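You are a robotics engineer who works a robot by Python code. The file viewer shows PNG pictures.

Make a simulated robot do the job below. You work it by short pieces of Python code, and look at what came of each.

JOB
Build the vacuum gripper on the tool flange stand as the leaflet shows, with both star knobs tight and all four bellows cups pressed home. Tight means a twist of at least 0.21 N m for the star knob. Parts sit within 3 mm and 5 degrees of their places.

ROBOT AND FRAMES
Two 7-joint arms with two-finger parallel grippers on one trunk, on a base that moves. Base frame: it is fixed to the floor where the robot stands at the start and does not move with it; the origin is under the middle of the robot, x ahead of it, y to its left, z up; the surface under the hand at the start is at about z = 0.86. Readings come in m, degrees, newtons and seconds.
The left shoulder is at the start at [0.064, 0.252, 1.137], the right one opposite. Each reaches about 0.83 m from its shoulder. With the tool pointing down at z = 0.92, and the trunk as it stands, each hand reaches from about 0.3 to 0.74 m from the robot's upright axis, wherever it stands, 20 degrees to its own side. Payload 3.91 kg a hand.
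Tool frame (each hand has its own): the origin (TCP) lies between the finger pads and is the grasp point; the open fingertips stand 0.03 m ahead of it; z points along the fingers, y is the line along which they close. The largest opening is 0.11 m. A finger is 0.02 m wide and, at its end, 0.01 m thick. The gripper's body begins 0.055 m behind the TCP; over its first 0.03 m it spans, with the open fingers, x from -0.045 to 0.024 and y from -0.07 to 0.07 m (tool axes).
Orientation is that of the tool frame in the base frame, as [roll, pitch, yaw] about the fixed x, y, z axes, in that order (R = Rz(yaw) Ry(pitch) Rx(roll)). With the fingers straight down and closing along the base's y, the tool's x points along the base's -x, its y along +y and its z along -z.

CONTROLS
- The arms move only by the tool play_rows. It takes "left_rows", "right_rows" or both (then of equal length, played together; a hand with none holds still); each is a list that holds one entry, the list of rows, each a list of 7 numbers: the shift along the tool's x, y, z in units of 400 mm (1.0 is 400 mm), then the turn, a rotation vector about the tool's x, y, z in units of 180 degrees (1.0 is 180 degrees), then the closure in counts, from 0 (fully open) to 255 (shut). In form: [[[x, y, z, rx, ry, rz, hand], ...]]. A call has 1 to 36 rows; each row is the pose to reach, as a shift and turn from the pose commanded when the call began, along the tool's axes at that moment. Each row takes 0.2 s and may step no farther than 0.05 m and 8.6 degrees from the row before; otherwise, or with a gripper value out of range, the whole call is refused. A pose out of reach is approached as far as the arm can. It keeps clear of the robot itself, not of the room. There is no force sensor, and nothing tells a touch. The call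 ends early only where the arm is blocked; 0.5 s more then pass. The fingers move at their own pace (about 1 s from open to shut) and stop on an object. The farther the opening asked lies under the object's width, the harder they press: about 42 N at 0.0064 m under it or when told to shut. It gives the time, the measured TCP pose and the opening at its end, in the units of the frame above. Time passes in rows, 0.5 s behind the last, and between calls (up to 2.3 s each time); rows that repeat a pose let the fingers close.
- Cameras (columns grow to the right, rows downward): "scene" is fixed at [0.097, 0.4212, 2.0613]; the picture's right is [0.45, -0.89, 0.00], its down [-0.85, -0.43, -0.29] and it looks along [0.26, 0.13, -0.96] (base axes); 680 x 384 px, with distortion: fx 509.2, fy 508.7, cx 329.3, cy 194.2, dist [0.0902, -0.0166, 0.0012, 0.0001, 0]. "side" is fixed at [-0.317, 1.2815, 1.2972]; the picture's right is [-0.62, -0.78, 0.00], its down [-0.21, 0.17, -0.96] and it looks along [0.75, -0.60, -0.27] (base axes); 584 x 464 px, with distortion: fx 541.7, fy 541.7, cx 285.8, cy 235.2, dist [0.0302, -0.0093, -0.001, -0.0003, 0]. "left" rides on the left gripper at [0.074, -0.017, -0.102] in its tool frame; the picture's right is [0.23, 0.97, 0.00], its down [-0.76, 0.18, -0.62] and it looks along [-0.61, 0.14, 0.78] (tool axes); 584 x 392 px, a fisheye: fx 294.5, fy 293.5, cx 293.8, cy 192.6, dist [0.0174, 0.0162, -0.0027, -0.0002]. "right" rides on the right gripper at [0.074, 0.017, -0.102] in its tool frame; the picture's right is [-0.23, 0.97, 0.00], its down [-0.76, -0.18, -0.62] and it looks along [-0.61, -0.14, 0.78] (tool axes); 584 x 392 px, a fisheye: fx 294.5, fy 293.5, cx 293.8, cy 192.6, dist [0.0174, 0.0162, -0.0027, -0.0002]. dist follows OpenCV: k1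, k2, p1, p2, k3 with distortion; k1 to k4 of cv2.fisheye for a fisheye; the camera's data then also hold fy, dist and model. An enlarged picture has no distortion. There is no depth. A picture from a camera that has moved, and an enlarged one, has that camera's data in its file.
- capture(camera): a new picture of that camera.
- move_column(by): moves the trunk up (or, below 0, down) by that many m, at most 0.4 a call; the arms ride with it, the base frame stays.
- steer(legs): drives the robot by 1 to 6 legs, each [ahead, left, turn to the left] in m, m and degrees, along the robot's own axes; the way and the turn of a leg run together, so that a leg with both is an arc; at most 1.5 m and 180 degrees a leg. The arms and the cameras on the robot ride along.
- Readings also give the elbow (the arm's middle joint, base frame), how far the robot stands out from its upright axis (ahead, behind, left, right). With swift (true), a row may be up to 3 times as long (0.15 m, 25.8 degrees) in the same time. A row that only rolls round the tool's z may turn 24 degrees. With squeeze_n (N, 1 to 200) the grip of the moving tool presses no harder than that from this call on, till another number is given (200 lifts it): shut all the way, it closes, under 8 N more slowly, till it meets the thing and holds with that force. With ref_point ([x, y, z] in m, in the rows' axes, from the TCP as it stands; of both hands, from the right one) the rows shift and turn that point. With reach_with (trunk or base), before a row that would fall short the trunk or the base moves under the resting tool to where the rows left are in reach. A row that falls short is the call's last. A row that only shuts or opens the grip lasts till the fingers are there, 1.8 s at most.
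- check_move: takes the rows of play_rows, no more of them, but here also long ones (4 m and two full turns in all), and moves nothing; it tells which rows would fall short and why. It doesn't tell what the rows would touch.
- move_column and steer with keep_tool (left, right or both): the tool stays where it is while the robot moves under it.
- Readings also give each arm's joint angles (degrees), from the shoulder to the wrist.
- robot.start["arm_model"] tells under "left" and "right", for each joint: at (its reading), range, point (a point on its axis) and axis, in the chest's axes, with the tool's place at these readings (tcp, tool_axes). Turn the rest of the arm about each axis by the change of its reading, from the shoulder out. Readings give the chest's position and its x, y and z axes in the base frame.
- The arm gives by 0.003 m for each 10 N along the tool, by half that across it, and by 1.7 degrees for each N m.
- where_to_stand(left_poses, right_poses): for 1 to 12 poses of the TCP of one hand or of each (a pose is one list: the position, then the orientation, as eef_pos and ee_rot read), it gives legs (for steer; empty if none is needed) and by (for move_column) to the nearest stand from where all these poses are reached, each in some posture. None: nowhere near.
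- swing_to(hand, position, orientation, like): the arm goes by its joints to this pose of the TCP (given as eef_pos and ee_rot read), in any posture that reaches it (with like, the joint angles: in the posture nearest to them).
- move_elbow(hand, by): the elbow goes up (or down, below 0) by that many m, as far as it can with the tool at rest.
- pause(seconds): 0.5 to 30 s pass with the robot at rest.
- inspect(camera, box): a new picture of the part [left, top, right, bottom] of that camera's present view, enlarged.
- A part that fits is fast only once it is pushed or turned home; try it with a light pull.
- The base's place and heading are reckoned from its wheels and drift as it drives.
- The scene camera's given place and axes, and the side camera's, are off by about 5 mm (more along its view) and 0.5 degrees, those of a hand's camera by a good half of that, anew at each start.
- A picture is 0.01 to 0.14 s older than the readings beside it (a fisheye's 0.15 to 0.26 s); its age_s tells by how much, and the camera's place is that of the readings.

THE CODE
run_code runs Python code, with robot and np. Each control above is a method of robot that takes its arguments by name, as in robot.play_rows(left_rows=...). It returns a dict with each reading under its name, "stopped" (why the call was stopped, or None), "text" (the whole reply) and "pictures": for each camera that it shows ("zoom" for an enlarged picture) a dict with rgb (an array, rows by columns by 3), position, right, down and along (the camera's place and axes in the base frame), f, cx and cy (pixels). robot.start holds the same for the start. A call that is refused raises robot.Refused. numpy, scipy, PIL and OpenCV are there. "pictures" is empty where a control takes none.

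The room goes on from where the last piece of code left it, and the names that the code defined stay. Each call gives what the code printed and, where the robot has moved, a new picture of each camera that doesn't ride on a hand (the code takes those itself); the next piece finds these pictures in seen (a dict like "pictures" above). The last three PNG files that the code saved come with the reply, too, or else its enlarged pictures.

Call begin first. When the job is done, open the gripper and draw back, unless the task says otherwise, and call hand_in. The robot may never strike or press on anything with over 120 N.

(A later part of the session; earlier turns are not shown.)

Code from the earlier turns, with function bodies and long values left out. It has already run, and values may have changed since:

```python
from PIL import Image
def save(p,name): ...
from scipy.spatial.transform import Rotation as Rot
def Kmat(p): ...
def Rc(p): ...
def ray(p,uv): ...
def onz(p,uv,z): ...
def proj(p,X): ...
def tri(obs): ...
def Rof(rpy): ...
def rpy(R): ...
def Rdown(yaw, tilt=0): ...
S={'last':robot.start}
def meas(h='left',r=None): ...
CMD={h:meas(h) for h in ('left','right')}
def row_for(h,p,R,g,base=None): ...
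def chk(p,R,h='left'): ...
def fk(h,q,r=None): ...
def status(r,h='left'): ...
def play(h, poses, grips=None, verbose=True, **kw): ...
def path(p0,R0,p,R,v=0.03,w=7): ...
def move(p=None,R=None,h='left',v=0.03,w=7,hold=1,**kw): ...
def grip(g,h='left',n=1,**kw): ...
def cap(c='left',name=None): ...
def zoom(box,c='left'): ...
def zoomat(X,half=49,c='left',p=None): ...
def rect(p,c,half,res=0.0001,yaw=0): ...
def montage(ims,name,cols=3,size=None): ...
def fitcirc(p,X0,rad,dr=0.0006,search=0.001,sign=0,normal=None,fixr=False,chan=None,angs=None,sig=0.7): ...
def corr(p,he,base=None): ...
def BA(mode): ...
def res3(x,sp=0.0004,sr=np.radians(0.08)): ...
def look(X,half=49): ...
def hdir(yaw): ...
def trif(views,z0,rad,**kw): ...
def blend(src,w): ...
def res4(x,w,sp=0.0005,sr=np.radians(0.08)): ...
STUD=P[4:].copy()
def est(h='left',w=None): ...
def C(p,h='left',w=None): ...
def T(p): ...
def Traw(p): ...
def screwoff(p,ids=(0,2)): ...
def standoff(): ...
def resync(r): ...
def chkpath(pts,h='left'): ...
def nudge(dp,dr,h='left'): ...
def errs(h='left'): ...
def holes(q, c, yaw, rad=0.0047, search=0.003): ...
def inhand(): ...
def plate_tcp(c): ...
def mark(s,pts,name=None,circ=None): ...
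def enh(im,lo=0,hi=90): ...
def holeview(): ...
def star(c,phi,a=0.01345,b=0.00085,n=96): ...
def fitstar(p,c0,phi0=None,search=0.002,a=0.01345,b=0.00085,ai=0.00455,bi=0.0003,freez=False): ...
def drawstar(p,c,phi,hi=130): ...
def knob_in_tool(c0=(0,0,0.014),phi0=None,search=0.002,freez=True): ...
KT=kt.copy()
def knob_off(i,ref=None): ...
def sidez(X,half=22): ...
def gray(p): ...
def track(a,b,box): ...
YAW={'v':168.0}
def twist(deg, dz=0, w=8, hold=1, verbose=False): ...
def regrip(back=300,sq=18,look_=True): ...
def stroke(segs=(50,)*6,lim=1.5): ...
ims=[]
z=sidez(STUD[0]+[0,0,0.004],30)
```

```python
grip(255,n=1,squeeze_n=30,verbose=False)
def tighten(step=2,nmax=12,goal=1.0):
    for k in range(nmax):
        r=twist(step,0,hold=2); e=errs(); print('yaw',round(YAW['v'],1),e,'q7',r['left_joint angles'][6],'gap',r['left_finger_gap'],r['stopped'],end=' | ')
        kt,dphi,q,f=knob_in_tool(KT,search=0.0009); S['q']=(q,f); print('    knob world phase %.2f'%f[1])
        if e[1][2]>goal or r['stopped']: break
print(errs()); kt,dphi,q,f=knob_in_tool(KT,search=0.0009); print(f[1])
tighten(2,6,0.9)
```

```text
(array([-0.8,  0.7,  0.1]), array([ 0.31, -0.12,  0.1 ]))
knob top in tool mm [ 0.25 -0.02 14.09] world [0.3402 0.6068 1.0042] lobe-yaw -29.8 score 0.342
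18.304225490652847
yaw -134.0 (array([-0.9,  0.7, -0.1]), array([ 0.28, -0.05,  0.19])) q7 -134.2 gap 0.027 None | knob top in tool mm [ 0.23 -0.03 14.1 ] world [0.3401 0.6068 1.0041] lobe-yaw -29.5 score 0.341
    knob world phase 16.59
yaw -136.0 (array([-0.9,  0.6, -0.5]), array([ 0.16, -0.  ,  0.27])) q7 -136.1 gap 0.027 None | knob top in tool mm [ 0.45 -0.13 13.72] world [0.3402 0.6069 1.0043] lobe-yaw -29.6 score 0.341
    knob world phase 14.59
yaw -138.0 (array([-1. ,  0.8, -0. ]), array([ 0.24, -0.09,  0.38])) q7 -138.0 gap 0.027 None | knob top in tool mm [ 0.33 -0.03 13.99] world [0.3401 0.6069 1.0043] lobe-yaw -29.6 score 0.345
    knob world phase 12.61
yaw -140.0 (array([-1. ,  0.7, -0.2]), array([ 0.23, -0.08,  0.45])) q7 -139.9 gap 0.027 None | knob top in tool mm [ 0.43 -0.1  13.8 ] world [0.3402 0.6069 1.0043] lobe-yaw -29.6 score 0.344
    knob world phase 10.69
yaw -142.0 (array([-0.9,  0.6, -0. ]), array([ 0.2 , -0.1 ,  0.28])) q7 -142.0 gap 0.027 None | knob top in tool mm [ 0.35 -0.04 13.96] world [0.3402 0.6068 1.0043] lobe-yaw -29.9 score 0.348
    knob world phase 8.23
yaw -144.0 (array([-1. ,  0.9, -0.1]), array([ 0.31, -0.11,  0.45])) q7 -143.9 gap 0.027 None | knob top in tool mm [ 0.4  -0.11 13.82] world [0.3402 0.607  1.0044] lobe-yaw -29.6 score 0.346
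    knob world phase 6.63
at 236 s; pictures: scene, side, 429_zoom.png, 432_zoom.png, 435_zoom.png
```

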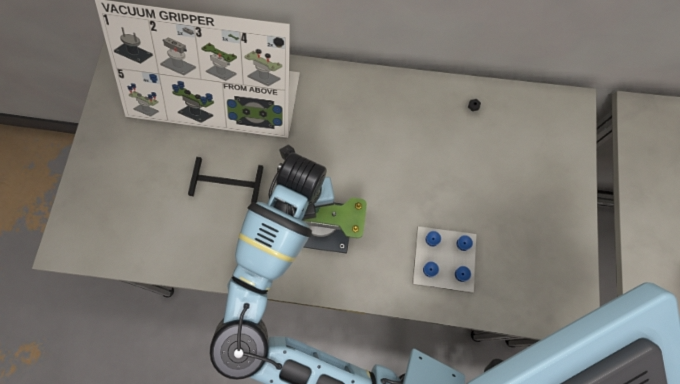

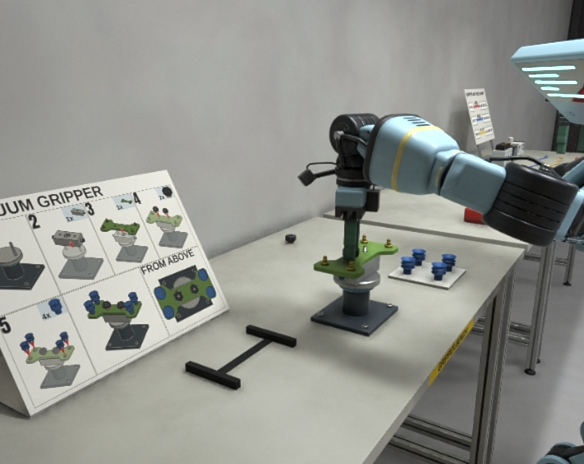

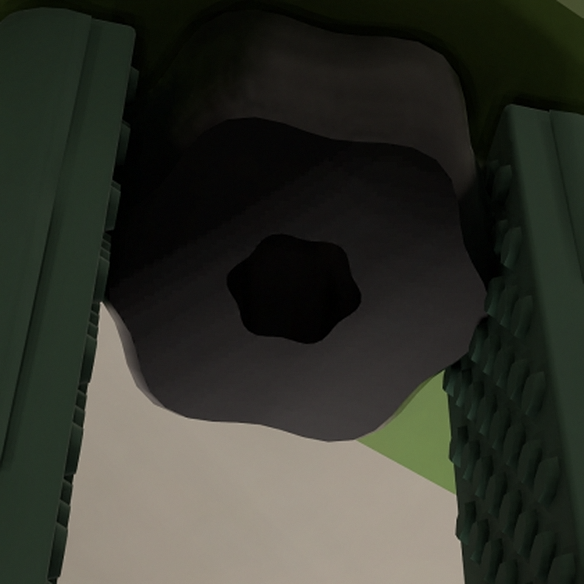

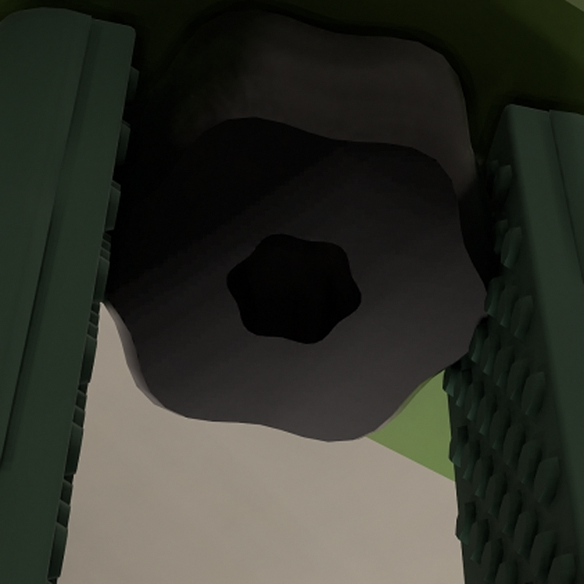

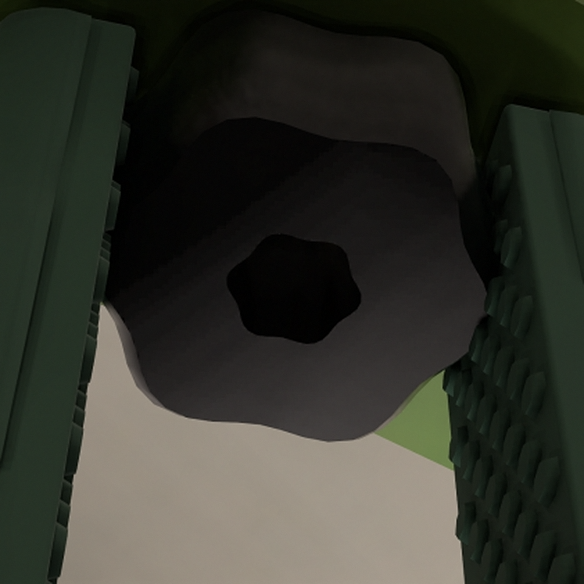

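```python
tighten(2,8,0.95)
```

```text
yaw -146.0 (array([-1. ,  0.8, -0.3]), array([ 0.27, -0.01,  0.22])) q7 -146.0 gap 0.027 None | knob top in tool mm [ 0.32 -0.03 13.99] world [0.3401 0.6068 1.0041] lobe-yaw -29.9 score 0.350
    knob world phase 4.25
yaw -148.0 (array([-0.9,  0.7, -0.1]), array([ 0.22, -0.04,  0.36])) q7 -147.9 gap 0.027 None | knob top in tool mm [ 0.44 -0.11 13.74] world [0.3403 0.6069 1.0044] lobe-yaw -29.4 score 0.344
    knob world phase 2.79
yaw -150.0 (array([-1.1,  0.8, -0.1]), array([ 0.27, -0.07,  0.46])) q7 -149.8 gap 0.027 None | knob top in tool mm [ 0.29 -0.02 14.01] world [0.3401 0.6068 1.0041] lobe-yaw -29.7 score 0.349
    knob world phase 0.57
yaw -152.0 (array([-1.1,  0.9, -0.2]), array([ 0.27, -0.  ,  0.41])) q7 -151.8 gap 0.027 None | knob top in tool mm [ 0.35 -0.03 13.93] world [0.3402 0.6069 1.0042] lobe-yaw -29.9 score 0.341
    knob world phase 58.33
yaw -154.0 (array([-1. ,  0.7, -0.2]), array([ 0.24, -0.05,  0.43])) q7 -153.7 gap 0.027 None | knob top in tool mm [ 0.27 -0.02 14.1 ] world [0.3401 0.6067 1.004 ] lobe-yaw -29.3 score 0.343
    knob world phase 56.94
yaw -156.0 (array([-1.2,  0.9, -0.2]), array([0.31, 0.06, 0.4 ])) q7 -155.8 gap 0.027 None | knob top in tool mm [ 0.32 -0.05 13.9 ] world [0.34   0.6069 1.0042] lobe-yaw -29.6 score 0.337
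    knob world phase 54.68
yaw -158.0 (array([-1.1,  0.8, -0.2]), array([ 0.32, -0.03,  0.52])) q7 -157.6 gap 0.027 None | knob top in tool mm [ 0.29 -0.02 14.06] world [0.3401 0.6068 1.004 ] lobe-yaw -29.0 score 0.340
    knob world phase 53.31
yaw -160.0 (array([-0.8,  0.6, -0.2]), array([ 0.33, -0.06,  0.48])) q7 -159.6 gap 0.027 None | knob top in tool mm [ 0.56 -0.04 13.58] world [0.3405 0.6068 1.0045] lobe-yaw -29.6 score 0.339
    knob world phase 50.69
at 242 s; pictures: scene, side, 454_zoom.png, 457_zoom.png, 460_zoom.png
```

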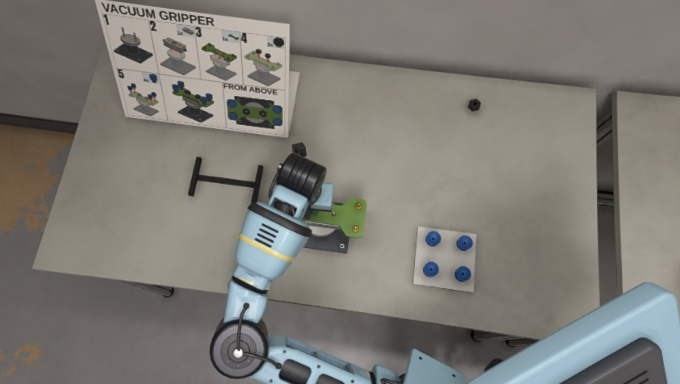

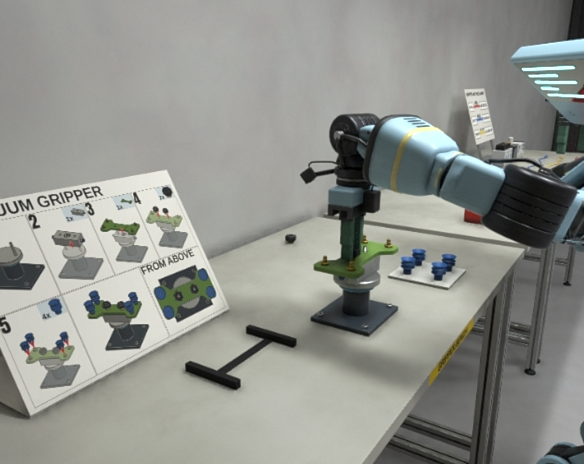

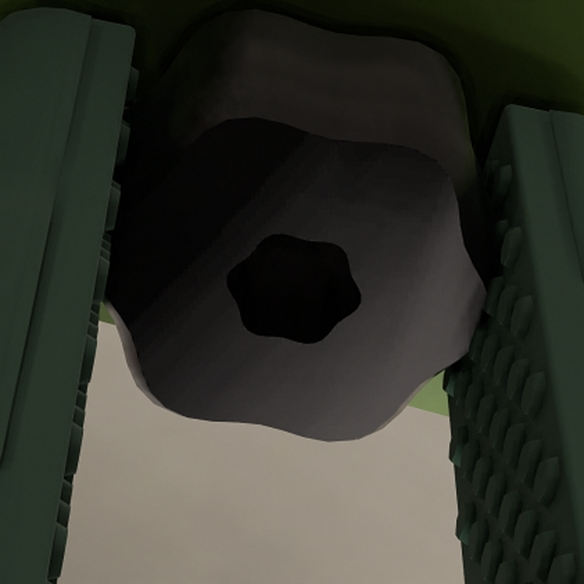

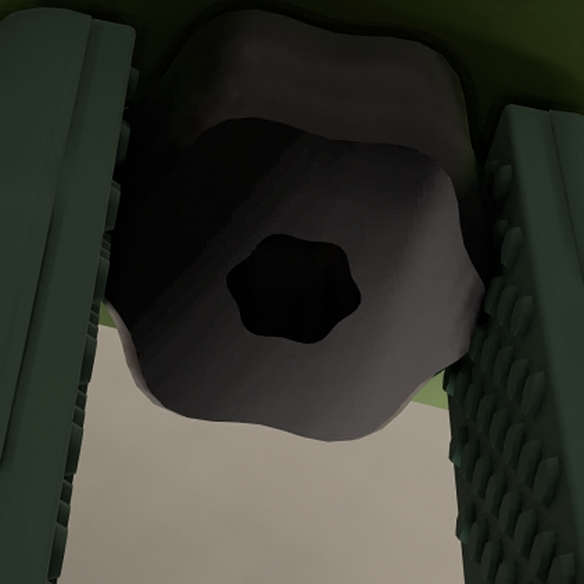

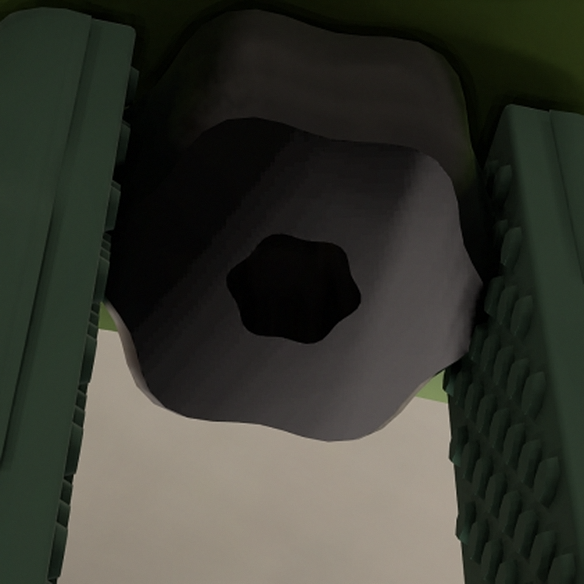

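```python
r=grip(150,n=2); print('released',errs())
twist(-180,0,w=20,hold=2)
kt,dphi,q,f=knob_in_tool(KT,search=0.0015); print(f[1],errs())
r=twist(-((dphi+60)%60-30)-3,0,hold=1); r=twist(3,0,hold=2); print('free, moving cw',errs(),r['left_joint angles'],YAW)
kt,dphi,q,f=knob_in_tool(KT,search=0.0015)
d=CMD['left'][1]@(kt-np.array([0,0,KT[2]]))
if np.linalg.norm(d)>0.0005: move(CMD['left'][0]+d,hold=2); knob_in_tool(KT,search=0.0015)
r=grip(255,n=2,squeeze_n=30); print('gripped',errs())
tighten(4,6,0.9)
```

```text
t=242.9 pos [0.3422 0.6044 1.0188] err(mm) [ 1.7 -1.7  0.5] rot err [ 0.26 -0.12 -0.1 ] gap 0.0448 q [76.2, 106.1, -29.6, 98.2, 103.6, -103.0, -160.0] stopped: None
released (array([ 0.4, -0.5,  0.3]), array([ 0.31, -0.08, -0.05]))
knob top in tool mm [ 0.11  1.31 13.1 ] world [0.3398 0.607  1.0043] lobe-yaw -29.1 score 0.334
50.99417152480741 (array([-0.3, -0.6, -1.5]), array([0.02, 0.13, 0.19]))
free, moving cw (array([-0.1, -0.6, -0.3]), array([-0.05,  0.06, -0.  ])) [58.4, 118.7, -26.7, 98.0, 115.7, -88.6, 15.6] {'v': np.float64(20.878074658438635)}
knob top in tool mm [-0.3   0.87 14.1 ] world [0.3404 0.6067 1.004 ] lobe-yaw -30.0 score 0.333
t=247.9 pos [0.3408 0.6071 1.018 ] err(mm) [ 0.3  0.1 -0.4] rot err [-0.04  0.09  0.02] gap 0.0448 q [58.5, 118.7, -26.9, 97.8, 115.7, -88.6, 15.5] stopped: None
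knob top in tool mm [-0.25 -0.07 13.84] world [0.3405 0.6073 1.0042] lobe-yaw -29.8 score 0.334
t=249.1 pos [0.3407 0.607  1.018 ] err(mm) [ 0.2 -0.  -0.4] rot err [-0.04  0.09  0.02] gap 0.0269 q [58.5, 118.7, -26.9, 97.9, 115.7, -88.6, 15.5] stopped: None
gripped (array([-0.5,  0.1, -0.7]), array([-0.06,  0.08,  0.04]))
yaw 16.9 (array([ 0.9, -0.1, -0.5]), array([-0.01,  0.06,  0.67])) q7 12.3 gap 0.0269 None | knob top in tool mm [-0.43  0.01 14.27] world [0.3414 0.6071 1.0039] lobe-yaw 29.6 score 0.317
    knob world phase 46.87
yaw 12.9 (array([ 0.8, -0.2, -0.1]), array([-0.02,  0.14,  0.86])) q7 8.7 gap 0.0269 None | knob top in tool mm [-0.33 -0.04 14.09] world [0.3413 0.607  1.0043] lobe-yaw 29.3 score 0.313
    knob world phase 42.68
yaw 8.9 (array([ 1.1, -0.4, -0.4]), array([-0.09,  0.11,  0.45])) q7 4.6 gap 0.0269 None | knob top in tool mm [-0.28 -0.07 13.98] world [0.3414 0.6068 1.0042] lobe-yaw 29.6 score 0.321
    knob world phase 38.72
yaw 4.9 (array([ 0.9, -0.2,  0. ]), array([-0.05, -0.06,  0.7 ])) q7 1.0 gap 0.0269 None | knob top in tool mm [-0.34 -0.04 14.08] world [0.3413 0.6069 1.0044] lobe-yaw 29.8 score 0.320
    knob world phase 35.13
yaw 0.9 (array([ 0.9, -0.1, -0.3]), array([0.01, 0.07, 0.49])) q7 -3.0 gap 0.0269 None | knob top in tool mm [-0.22 -0.06 13.9 ] world [0.3413 0.6069 1.0044] lobe-yaw 29.9 score 0.315
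    knob world phase 31.04
yaw -3.1 (array([ 0.8,  0.1, -0.1]), array([0.02, 0.11, 0.89])) q7 -6.5 gap 0.0269 None | knob top in tool mm [-0.35 -0.03 14.12] world [0.3413 0.6071 1.0043] lobe-yaw 29.9 score 0.330
    knob world phase 27.31
at 253 s; pictures: scene, side, 486_zoom.png, 489_zoom.png, 492_zoom.png
```

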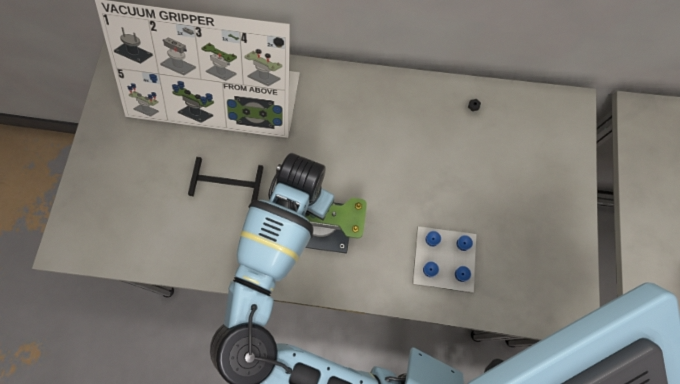

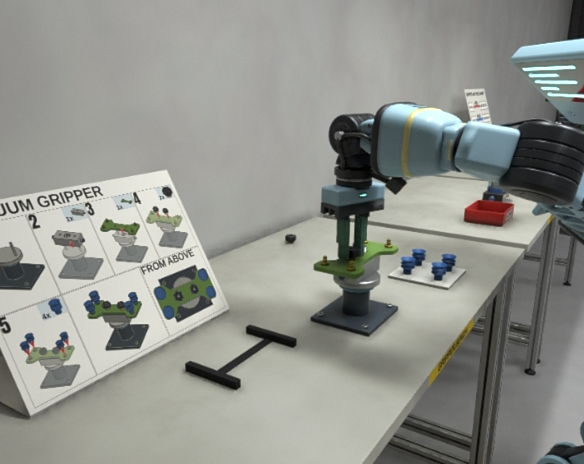

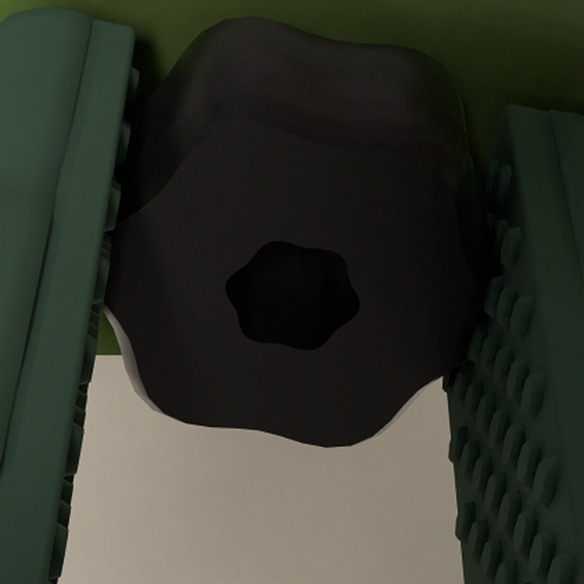

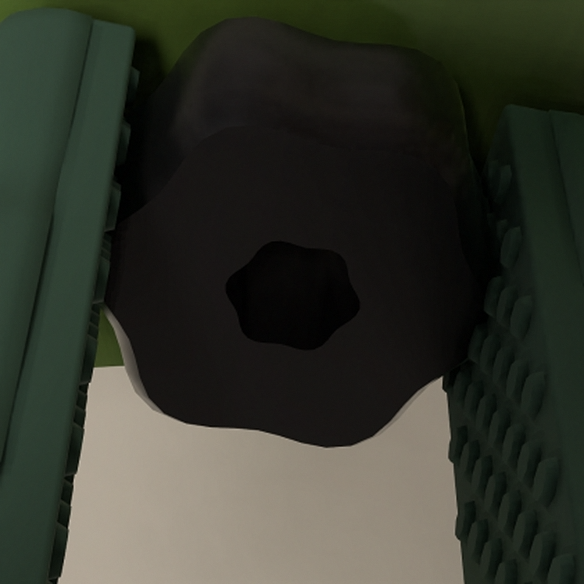

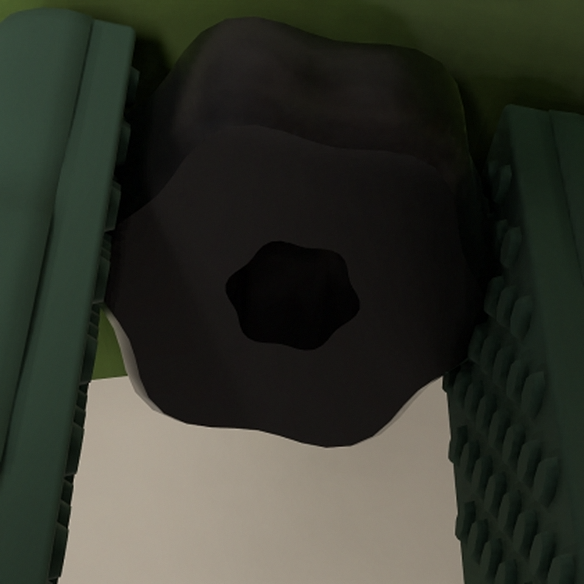

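```python
tighten(3,4,1.05)
e1=errs(); q7a=S['last']['left_joint angles'][6]
r=grip(150,n=2); e2=errs(); print('spring-back deg',e1[1][2]-e2[1][2],'q7',q7a-r['left_joint angles'][6])
kt,dphi,q,f=knob_in_tool(KT,search=0.0015); K0PH=f[1]; print('phase',K0PH)
move(CMD['left'][0]+[0,0,0.045],v=0.01,hold=2)
z=sidez(STUD[0]+[0,0,-0.002],22); save(z,'m.png')
```

```text
yaw -6.1 (array([ 0.9, -0.1, -0.4]), array([-0.01,  0.12,  0.68])) q7 -9.4 gap 0.0269 None | knob top in tool mm [-0.42 -0.01 14.28] world [0.3414 0.607  1.0039] lobe-yaw -29.9 score 0.333
    knob world phase 24.36
yaw -9.1 (array([ 0.9,  0. , -0.3]), array([-0.02,  0.11,  0.76])) q7 -12.2 gap 0.0269 None | knob top in tool mm [-0.29 -0.02 14.09] world [0.3413 0.607  1.0042] lobe-yaw -29.6 score 0.336
    knob world phase 21.76
yaw -12.1 (array([ 0.9, -0. , -0.1]), array([-0.03,  0.11,  0.83])) q7 -15.0 gap 0.0269 None | knob top in tool mm [-0.3  -0.06 14.11] world [0.3413 0.6069 1.0043] lobe-yaw -29.8 score 0.343
    knob world phase 18.61
yaw -15.1 (array([ 0.9, -0. , -0. ]), array([0.03, 0.1 , 0.71])) q7 -18.0 gap 0.0269 None | knob top in tool mm [-0.2  -0.08 13.97] world [0.3412 0.6069 1.0045] lobe-yaw -29.8 score 0.349
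    knob world phase 15.47
t=257.0 pos [0.3412 0.6058 1.0173] err(mm) [ 0.7 -1.2 -1.1] rot err [0.12 0.07 0.12] gap 0.0446 q [62.6, 114.5, -26.2, 97.6, 111.7, -93.2, -18.5] stopped: None
spring-back deg 0.59 q7 0.5
knob top in tool mm [ 0.92 -0.84 13.64] world [0.3404 0.606  1.0045] lobe-yaw -29.2 score 0.350
phase 15.75106680698833
t=258.5 pos [0.3418 0.6062 1.0626] err(mm) [ 1.3 -0.8 -0.8] rot err [0.15 0.17 0.12] gap 0.0446 q [58.7, 115.7, -17.5, 93.3, 113.8, -99.1, -19.5] stopped: None
at 259 s; pictures: scene, side, m.png
```

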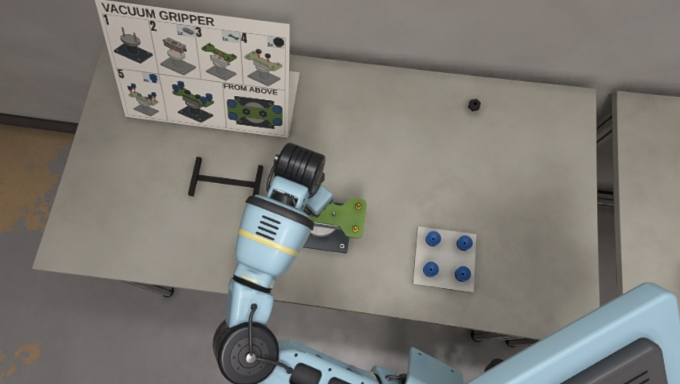

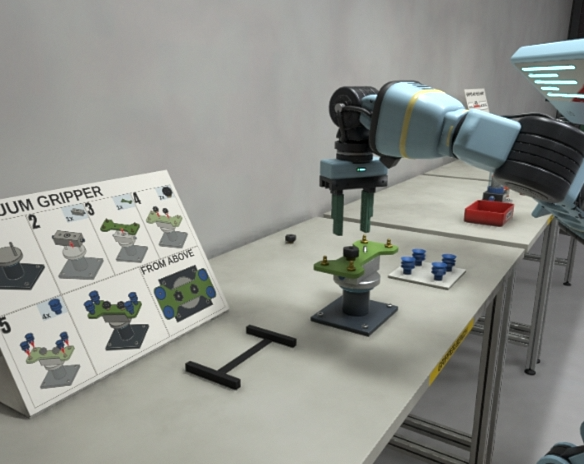

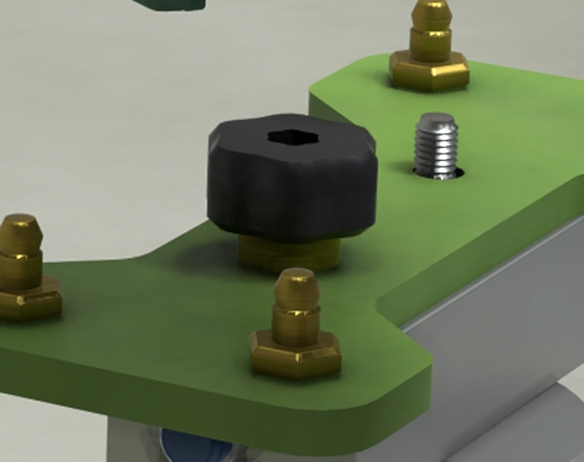

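```python
KA=np.array([0.803,0.369,0.882])
print(chkpath([([0.36,0.56,1.09],Rdown(0)),([0.55,0.40,1.07],Rdown(9,-15)),([0.70,0.355,1.0],Rdown(9,-28))]))
move([0.36,0.56,1.09],Rdown(0),hold=0); move([0.55,0.40,1.07],Rdown(9,-15),hold=0); r=move([0.70,0.355,1.0],Rdown(9,-28),hold=3); print(r['text'])
ka1=look(KA,35); fa=fitstar(ka1,KA,search=0.008); print(fa); Image.fromarray(drawstar(ka1,*fa[:2])).save('m.png')
```

```text
every row is in reach
t=259.6 pos [0.3597 0.5602 1.0895] err(mm) [-0.3  0.2 -0.5] rot err [-0.1  0.2  0.2] gap 0.0446 q [49.6, 120.8, -7.9, 95.9, 120.7, -97.4, 1.2] stopped: None
t=261.8 pos [0.5495 0.3983 1.0706] err(mm) [-0.5 -1.7  0.6] rot err [0.06 0.21 0.13] gap 0.0446 q [8.2, 136.1, 25.7, 92.2, 123.4, -70.1, 30.9] stopped: None
t=263.8 pos [0.7013 0.3544 1.0001] err(mm) [ 1.3 -0.6  0.1] rot err [-0.03  0.2   0.1 ] gap 0.0446 q [-25.8, 141.7, 52.8, 71.9, 101.2, -60.7, 38.4] stopped: None
time: 263.8
left_eef_pos: [0.7013, 0.3544, 1.0001]
left_ee_rot: [180.0, 27.8, -170.9]
left_finger_gap: 0.0446
left_joint angles: [-25.8, 141.7, 52.8, 71.9, 101.2, -60.7, 38.4]
left_elbow: [0.3225, 0.4418, 1.1894]
right_eef_pos: [0.3629, -0.25, 1.1402]
right_ee_rot: [-180.0, -0.2, 179.9]
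right_finger_gap: 0.1101
right_joint angles: [154.2, 53.1, -75.6, 115.3, -52.3, 115.2, -106.5]
right_elbow: [0.2622, -0.5027, 1.1836]
left joints allow a turn about the tool's z of: [210.0, -130.0]
trunk travel left (down, up): [-0.32, 0.194]
robot x, y, heading: [0.0005, -0.0008, -0.1]
stands out: [0.728, 0.312, 0.518, 0.572]
chest position: [0.0606, -0.0009, 1.07]
chest axes: [[0.8438, 0.0, -0.5367], [0.0, 1.0, 0.0], [0.5367, 0.0, 0.8438]]
(array([0.8057, 0.3687, 0.882 ]), np.float64(8.752587461767678), np.float64(0.3259800903180744))
at 264 s; pictures: scene, side, m.png
```

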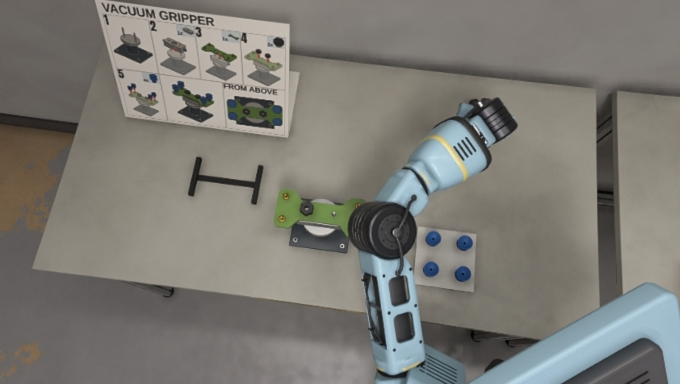

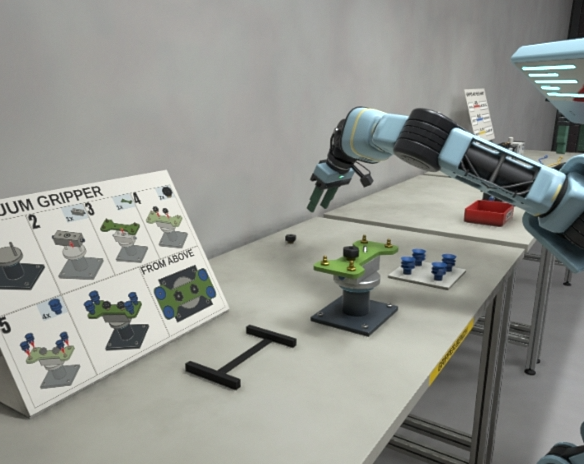

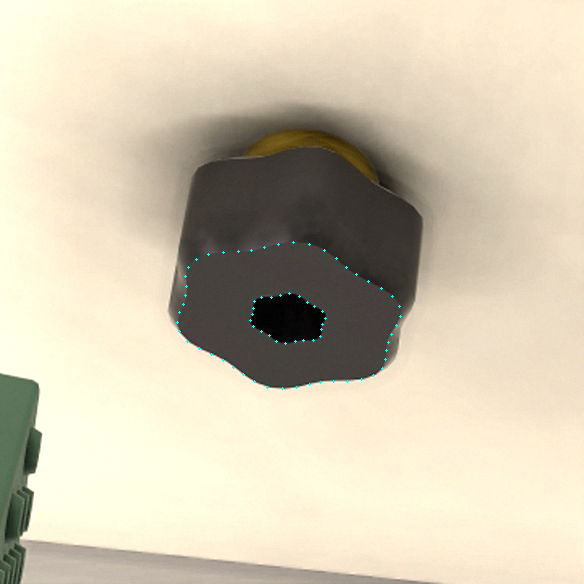

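```python
KA=fa[0].copy()
def ka_pose(yaw,t,c=None):
    R=Rdown(yaw,t); c=KA if c is None else c
    return np.array([c[0],c[1],0.878])-R[:,2]*0.021,R
for yaw in (-21.25,8.75,38.75):
    for t in (-30,-35,-40):
        p_,R_=ka_pose(yaw,t); print(yaw,t,chkpath([(p_+[0,0,0.04]-hdir(yaw)*0.02,R_),(p_,R_)])[:210])
```

```text
-21.25 -30 left hand would fall short: row 1, 2 (row 1: joint 2 at its end (1 is at the shoulder); short by 0.013 m and 4.0 degrees; the last pose is in reach with the trunk moved by -0.05 m; with reach_with the robot loo
-21.25 -35 left hand would fall short: row 2 (row 2: joint 2 at its end (1 is at the shoulder); short by 0.032 m and 0.0 degrees; another posture of the arm reaches the last pose; with reach_with the robot looks for a pla
-21.25 -40 left hand would fall short: row 2 (row 2: joint 2 at its end (1 is at the shoulder); short by 0.003 m and 0.0 degrees; another posture of the arm reaches the last pose; with reach_with the robot looks for a pla
8.75 -30 left hand would fall short: row 1, 2 (row 1: joint 2 at its end (1 is at the shoulder); short by 0.013 m and 0.0 degrees; another posture of the arm reaches the last pose; with reach_with the robot looks for a 
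8.75 -35 left hand would fall short: row 2 (row 2: joint 2 at its end (1 is at the shoulder); short by 0.026 m and 0.0 degrees; another posture of the arm reaches the last pose; with reach_with the robot looks for a pla
8.75 -40 every row is in reach
38.75 -30 left hand would fall short: row 1, 2 (row 1: joint 2 at its end (1 is at the shoulder); short by 0.049 m and 14.0 degrees; the last pose is in reach with the trunk moved by -0.05 m; with reach_with the robot lo
38.75 -35 left hand would fall short: row 1, 2 (row 1: joint 2 at its end (1 is at the shoulder); short by 0.042 m and 12.0 degrees; another posture of the arm reaches the last pose; with reach_with the robot looks for a
38.75 -40 left hand would fall short: row 1, 2 (row 1: joint 2 at its end (1 is at the shoulder); short by 0.035 m and 11.0 degrees; another posture of the arm reaches the last pose; with reach_with the robot looks for a
at 264 s; pictures: scene, side
```

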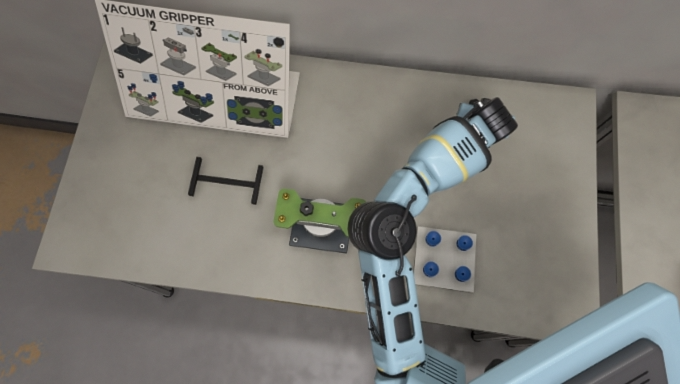

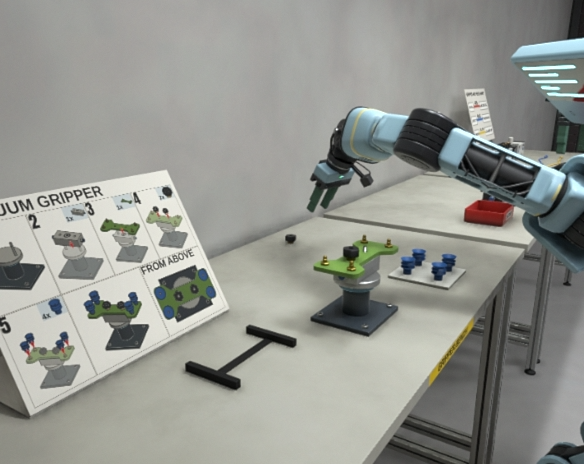

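```python
r=robot.move_column(by=-0.06,keep_tool='left'); S['last']=r; print(r['text']); print(errs())
CMD['right']=est('right',{'fk':.5,'read':.5})
for yaw in (-21.25,):
    for t in (-25,-30,-35,-40):
        p_,R_=ka_pose(yaw,t); print(yaw,t,chkpath([(p_+[0,0,0.04]-hdir(yaw)*0.02,R_),(p_,R_)])[:210])
```

```text
time: 265.3
left_eef_pos: [0.7007, 0.3546, 1.0009]
left_ee_rot: [180.0, 28.0, -170.9]
left_finger_gap: 0.0446
left_joint angles: [-18.6, 141.7, 55.9, 69.9, 103.1, -67.4, 35.7]
left_elbow: [0.3219, 0.4358, 1.1511]
right_eef_pos: [0.3613, -0.2494, 1.0805]
right_ee_rot: [-180.0, -0.1, 179.9]
right_finger_gap: 0.1101
right_joint angles: [157.1, 54.1, -74.4, 117.7, -51.1, 115.0, -104.8]
right_elbow: [0.2669, -0.5047, 1.1243]
trunk travel left (down, up): [-0.26, 0.254]
robot x, y, heading: [0.0005, -0.0008, -0.1]
stands out: [0.728, 0.32, 0.516, 0.576]
chest position: [0.0708, -0.0005, 1.0144]
chest axes: [[0.8132, 0.0, -0.5819], [0.0, 1.0, 0.0], [0.5819, 0.0, 0.8132]]
(array([ 1. , -0.4,  1.3]), array([-0.02,  0.01,  0.14]))
-21.25 -25 left hand would fall short: row 1, 2 (row 1: joint 2 at its end (1 is at the shoulder); short by 0.028 m and 8.0 degrees; no clear posture reaches the last pose from here; it does with the base 0.1 m ahead and 
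-21.25 -30 left hand would fall short: row 1, 2 (row 1: joint 2 at its end (1 is at the shoulder); short by 0.009 m and 3.0 degrees; another posture of the arm reaches the last pose; with reach_with the robot looks for a 
-21.25 -35 left hand would fall short: row 2 (row 2: joint 2 at its end (1 is at the shoulder); short by 0.016 m and 0.0 degrees; another posture of the arm reaches the last pose; with reach_with the robot looks for a pla
-21.25 -40 every row is in reach
at 265 s; pictures: scene, side
```

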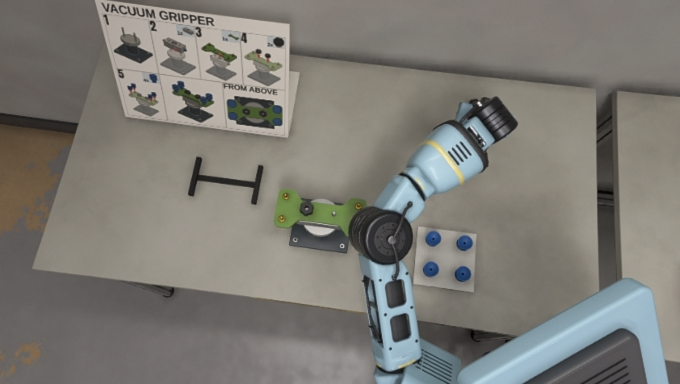

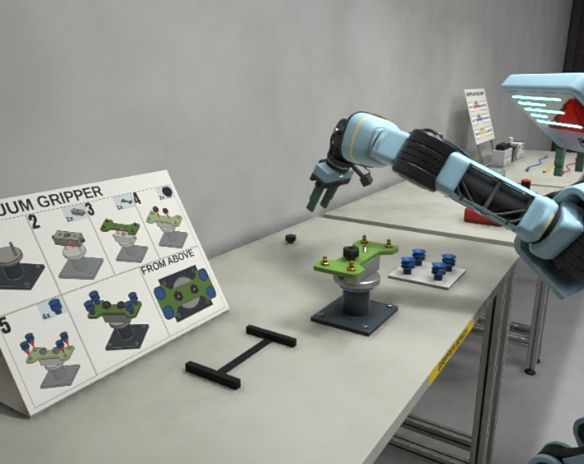

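```python
nudge([0.7,-0.3,0.8],[0,0,0])
grip(120,n=1,verbose=False)
p_,R_=ka_pose(-21.25,-40)
r=move(p_+[0,0,0.04]-hdir(-21.25)*0.02,R_,v=0.02,hold=3); print(errs(),r['left_elbow'])
ka2=look(KA,40); fa=fitstar(ka2,KA,search=0.003); faz=fitstar(ka2,KA,search=0.003,freez=True); print(fa,faz)
z=robot.inspect(camera='side',box=[260,160,380,255])['pictures']['zoom']
montage([drawstar(ka2,*fa[:2]),z['rgb']],'m.png',2)
```

```text
t=267.8 pos [0.7772 0.3812 0.9322] err(mm) [ 2.7  0.3 -1.9] rot err [-0.11 -0.28 -0.05] gap 0.0578 q [-38.6, 140.3, 70.2, 50.4, 115.7, -51.4, -16.1] stopped: None
(array([ 2. , -0.1, -1.4]), array([-0.11, -0.24,  0.  ])) [0.3537, 0.4441, 1.067]
(array([0.806 , 0.3695, 0.882 ]), np.float64(8.754395593467285), np.float64(0.3247771571435424)) (array([0.8061, 0.3695, 0.882 ]), np.float64(8.757579407847402), np.float64(0.3247841835800688))
at 268 s; pictures: scene, side, m.png
```

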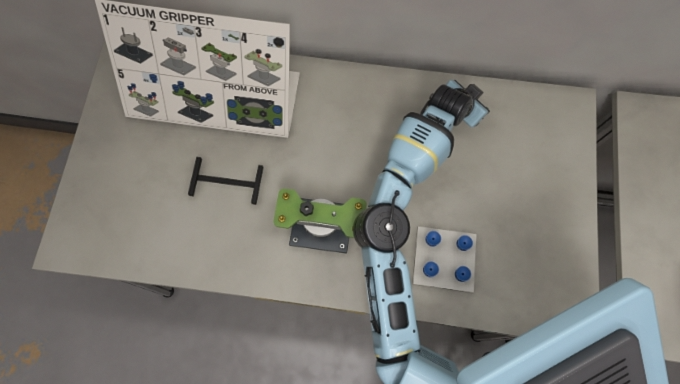

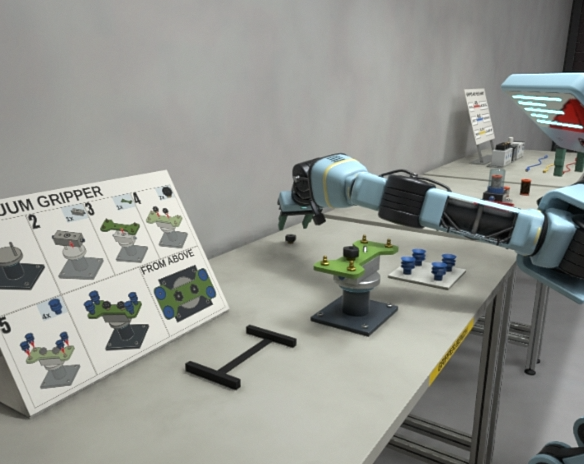

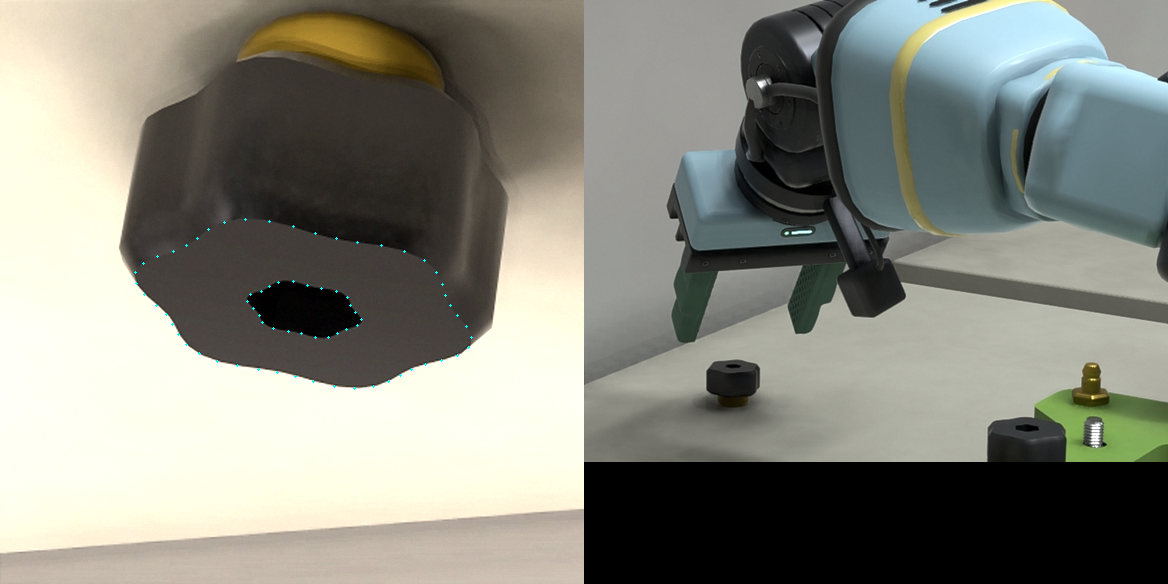

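```python
r=robot.move_elbow(hand='left',by=0.05); S['last']=r; print(r['text']); print(errs())
```

```text
time: 269.0
left_eef_pos: [0.7771, 0.3811, 0.9327]
left_ee_rot: [-180.0, 40.4, 158.7]
left_finger_gap: 0.0578
left_joint angles: [-28.8, 144.9, 45.0, 50.6, 140.1, -44.1, -23.8]
left_elbow: [0.3565, 0.4259, 1.1033]
right_eef_pos: [0.3607, -0.2492, 1.0804]
right_ee_rot: [-180.0, -0.2, 179.9]
right_finger_gap: 0.1101
right_joint angles: [157.4, 54.0, -74.2, 117.2, -50.9, 115.4, -104.9]
right_elbow: [0.2695, -0.5006, 1.1198]
trunk travel left (down, up): [-0.26, 0.254]
robot x, y, heading: [0.0005, -0.0008, -0.1]
stands out: [0.815, 0.32, 0.504, 0.575]
chest position: [0.0713, 0.0011, 1.0115]
chest axes: [[0.8117, 0.0, -0.5841], [0.0, 1.0, 0.0], [0.5841, 0.0, 0.8117]]
(array([ 1.9,  0.6, -0.9]), array([-0.12, -0.35, -0.02]))
at 269 s; pictures: scene, side
```

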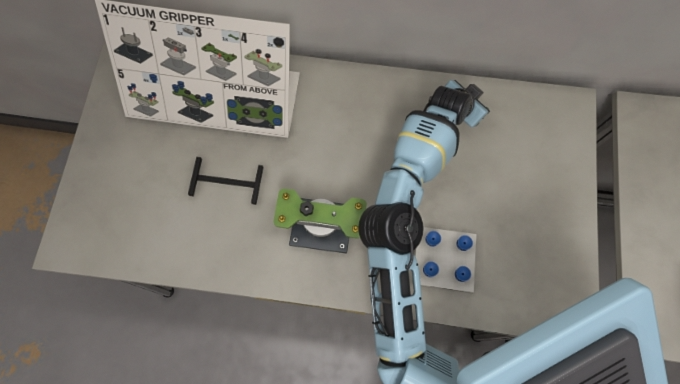

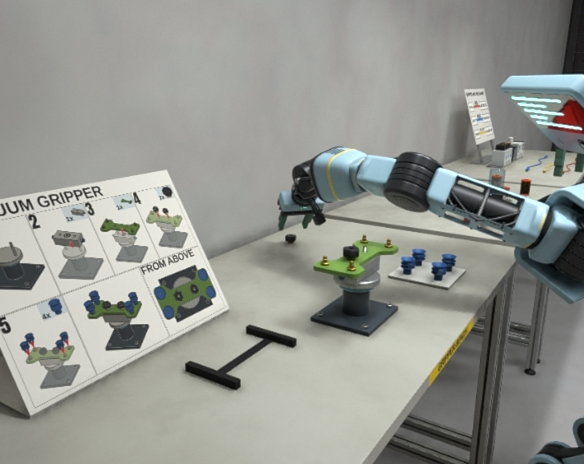

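```python
KA=fa[0].copy()
OBS=np.array([[0.351,0.495,1.002],[0.399,0.511,1.002],[0.345,0.470,0.982],[0.42,0.495,0.982],[0.3595,0.55,1.005],[0.3404,0.607,1.005]])
def elb(r): 
    e=np.array(r['left_elbow']); d=np.linalg.norm(OBS-e,axis=1).min(); print('elbow',e,'clear %.3f'%d); return d
p_,R_=ka_pose(-21.25,-40); p_=p_-np.array([0.002,0.0003,-0.001])
p0=CMD['left'][0].copy(); print(chk(p_,R_))
for s in (0.3,0.55,0.8,1.0):
    r=move(p0+(p_-p0)*s,R_,v=0.008,hold=1); print(errs())
    if elb(r)<0.095 or r['stopped']: break
ka3=look(KA,50); fa=fitstar(ka3,KA,8.75,search=0.003); pc,Rcm=ka3['tcp']; print(fa,'head centre in tool',Rcm.T@(fa[0]-[0,0,0.004]-pc)*1e3)
z=robot.inspect(camera='side',box=[260,170,380,265])['pictures']['zoom']
montage([drawstar(ka3,*fa[:2]),z['rgb']],'m.png',2)
```

```text
every row is in reach
t=269.8 pos [0.7801 0.3791 0.9199] err(mm) [ 0.5  0.3 -2.5] rot err [-0.04 -0.09  0.05] gap 0.0578 q [-30.9, 145.6, 45.8, 49.0, 140.3, -43.7, -24.5] stopped: None
(array([ 0.7,  0.7, -2. ]), array([-0.06, -0.11,  0.03]))
elbow [0.3616 0.4217 1.0936] clear 0.118
t=270.5 pos [0.7858 0.3791 0.9119] err(mm) [ 2.   1.9 -0.7] rot err [-0.07 -0.19  0.05] gap 0.0578 q [-33.5, 145.5, 49.3, 47.4, 137.4, -44.1, -24.1] stopped: None
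(array([ 1.4,  2.6, -0.7]), array([-0.06, -0.18,  0.09]))
elbow [0.3613 0.4238 1.0842] clear 0.109
t=271.6 pos [0.7885 0.3761 0.9021] err(mm) [ 0.4  0.6 -0.8] rot err [-0.11 -0.07 -0.01] gap 0.0578 q [-35.3, 145.3, 53.3, 46.6, 133.7, -44.9, -23.0] stopped: None
(array([ 0.4,  0.7, -1. ]), array([-0.12, -0.06,  0.01]))
elbow [0.3663 0.4187 1.0705] clear 0.104
t=273.1 pos [0.7925 0.3751 0.8968] err(mm) [1.1 1.  1.7] rot err [-0.11 -0.28  0.05] gap 0.0578 q [-37.4, 145.5, 56.9, 45.2, 130.8, -45.5, -22.6] stopped: None
(array([0.9, 0.3, 1.5]), array([-0.12, -0.26,  0.02]))
elbow [0.3731 0.4193 1.0589] clear 0.096
(array([0.8049, 0.3679, 0.882 ]), np.float64(58.064661769962775), np.float64(0.08608694093531478)) head centre in tool [ 0.6507 -1.3573 22.9914]
at 273 s; pictures: scene, side, m.png
```

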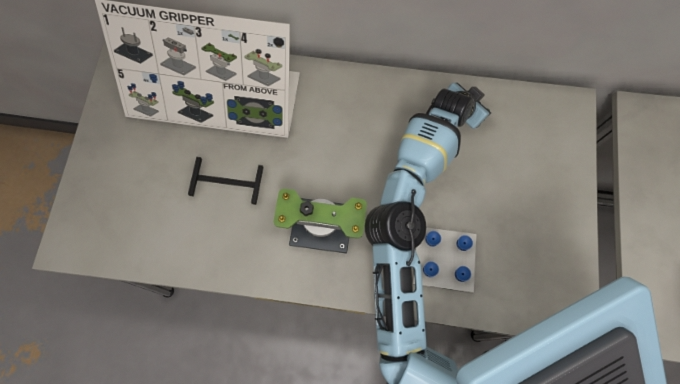

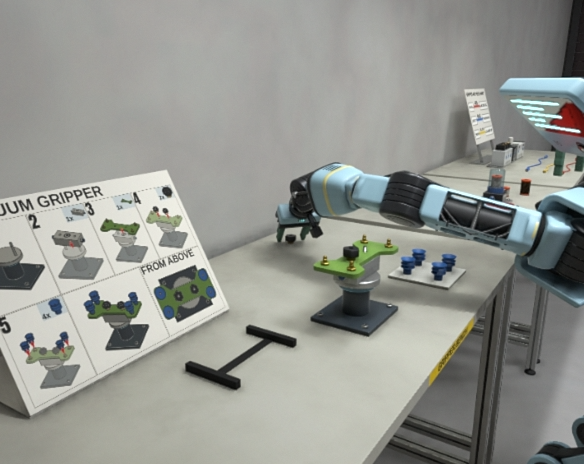

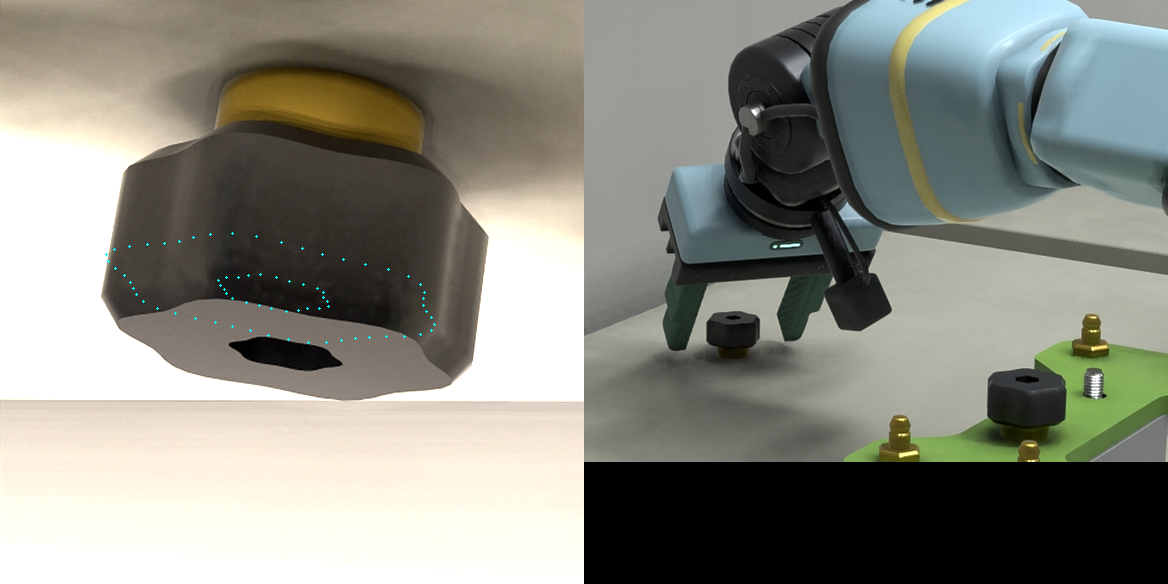

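```python
print(proj(ka3,KA),ka3['f'],ka3['position'])
r=robot.pause(seconds=0.5); S['last']=r; status(r); print(errs()); elb(r)
raw=cap(); print(raw['position'],raw['along']); q=C(raw); print(q['position'],q['along'])
ka4=look(KA,50); print(proj(ka4,KA))
print(tri([(ka2,(304,310)),(ka3,(286,354))]),tri([(ka2,(304,310)),(ka1,(289,318))]))
montage([mark(ka4,[KA]),raw['rgb']],'m.png',2)
```

```text
[[295.7866 298.7443]] 1669.4 [0.6759 0.403  0.9216]
t=273.6 pos [0.7922 0.374  0.8939] err(mm) [ 0.8 -0.1 -1.2] rot err [-0.07 -0.19  0.05] gap 0.0578 q [-37.3, 145.4, 56.9, 45.3, 130.7, -45.5, -22.5] stopped: None
(array([ 0.9,  0.3, -0.4]), array([-0.1 , -0.21,  0.06]))
elbow [0.3731 0.4193 1.0589] clear 0.096
[0.6719 0.4037 0.9249] [ 0.9543 -0.2158 -0.2066]
[0.6759 0.403  0.9205] [ 0.9535 -0.2207 -0.2051]
[[293.2503 293.8894]]
(array([0.7873, 0.3745, 0.8918]), [0.0002, 0.0002]) (array([0.8067, 0.3692, 0.8814]), [0.0003, 0.0003])
at 274 s; pictures: scene, side, m.png
```

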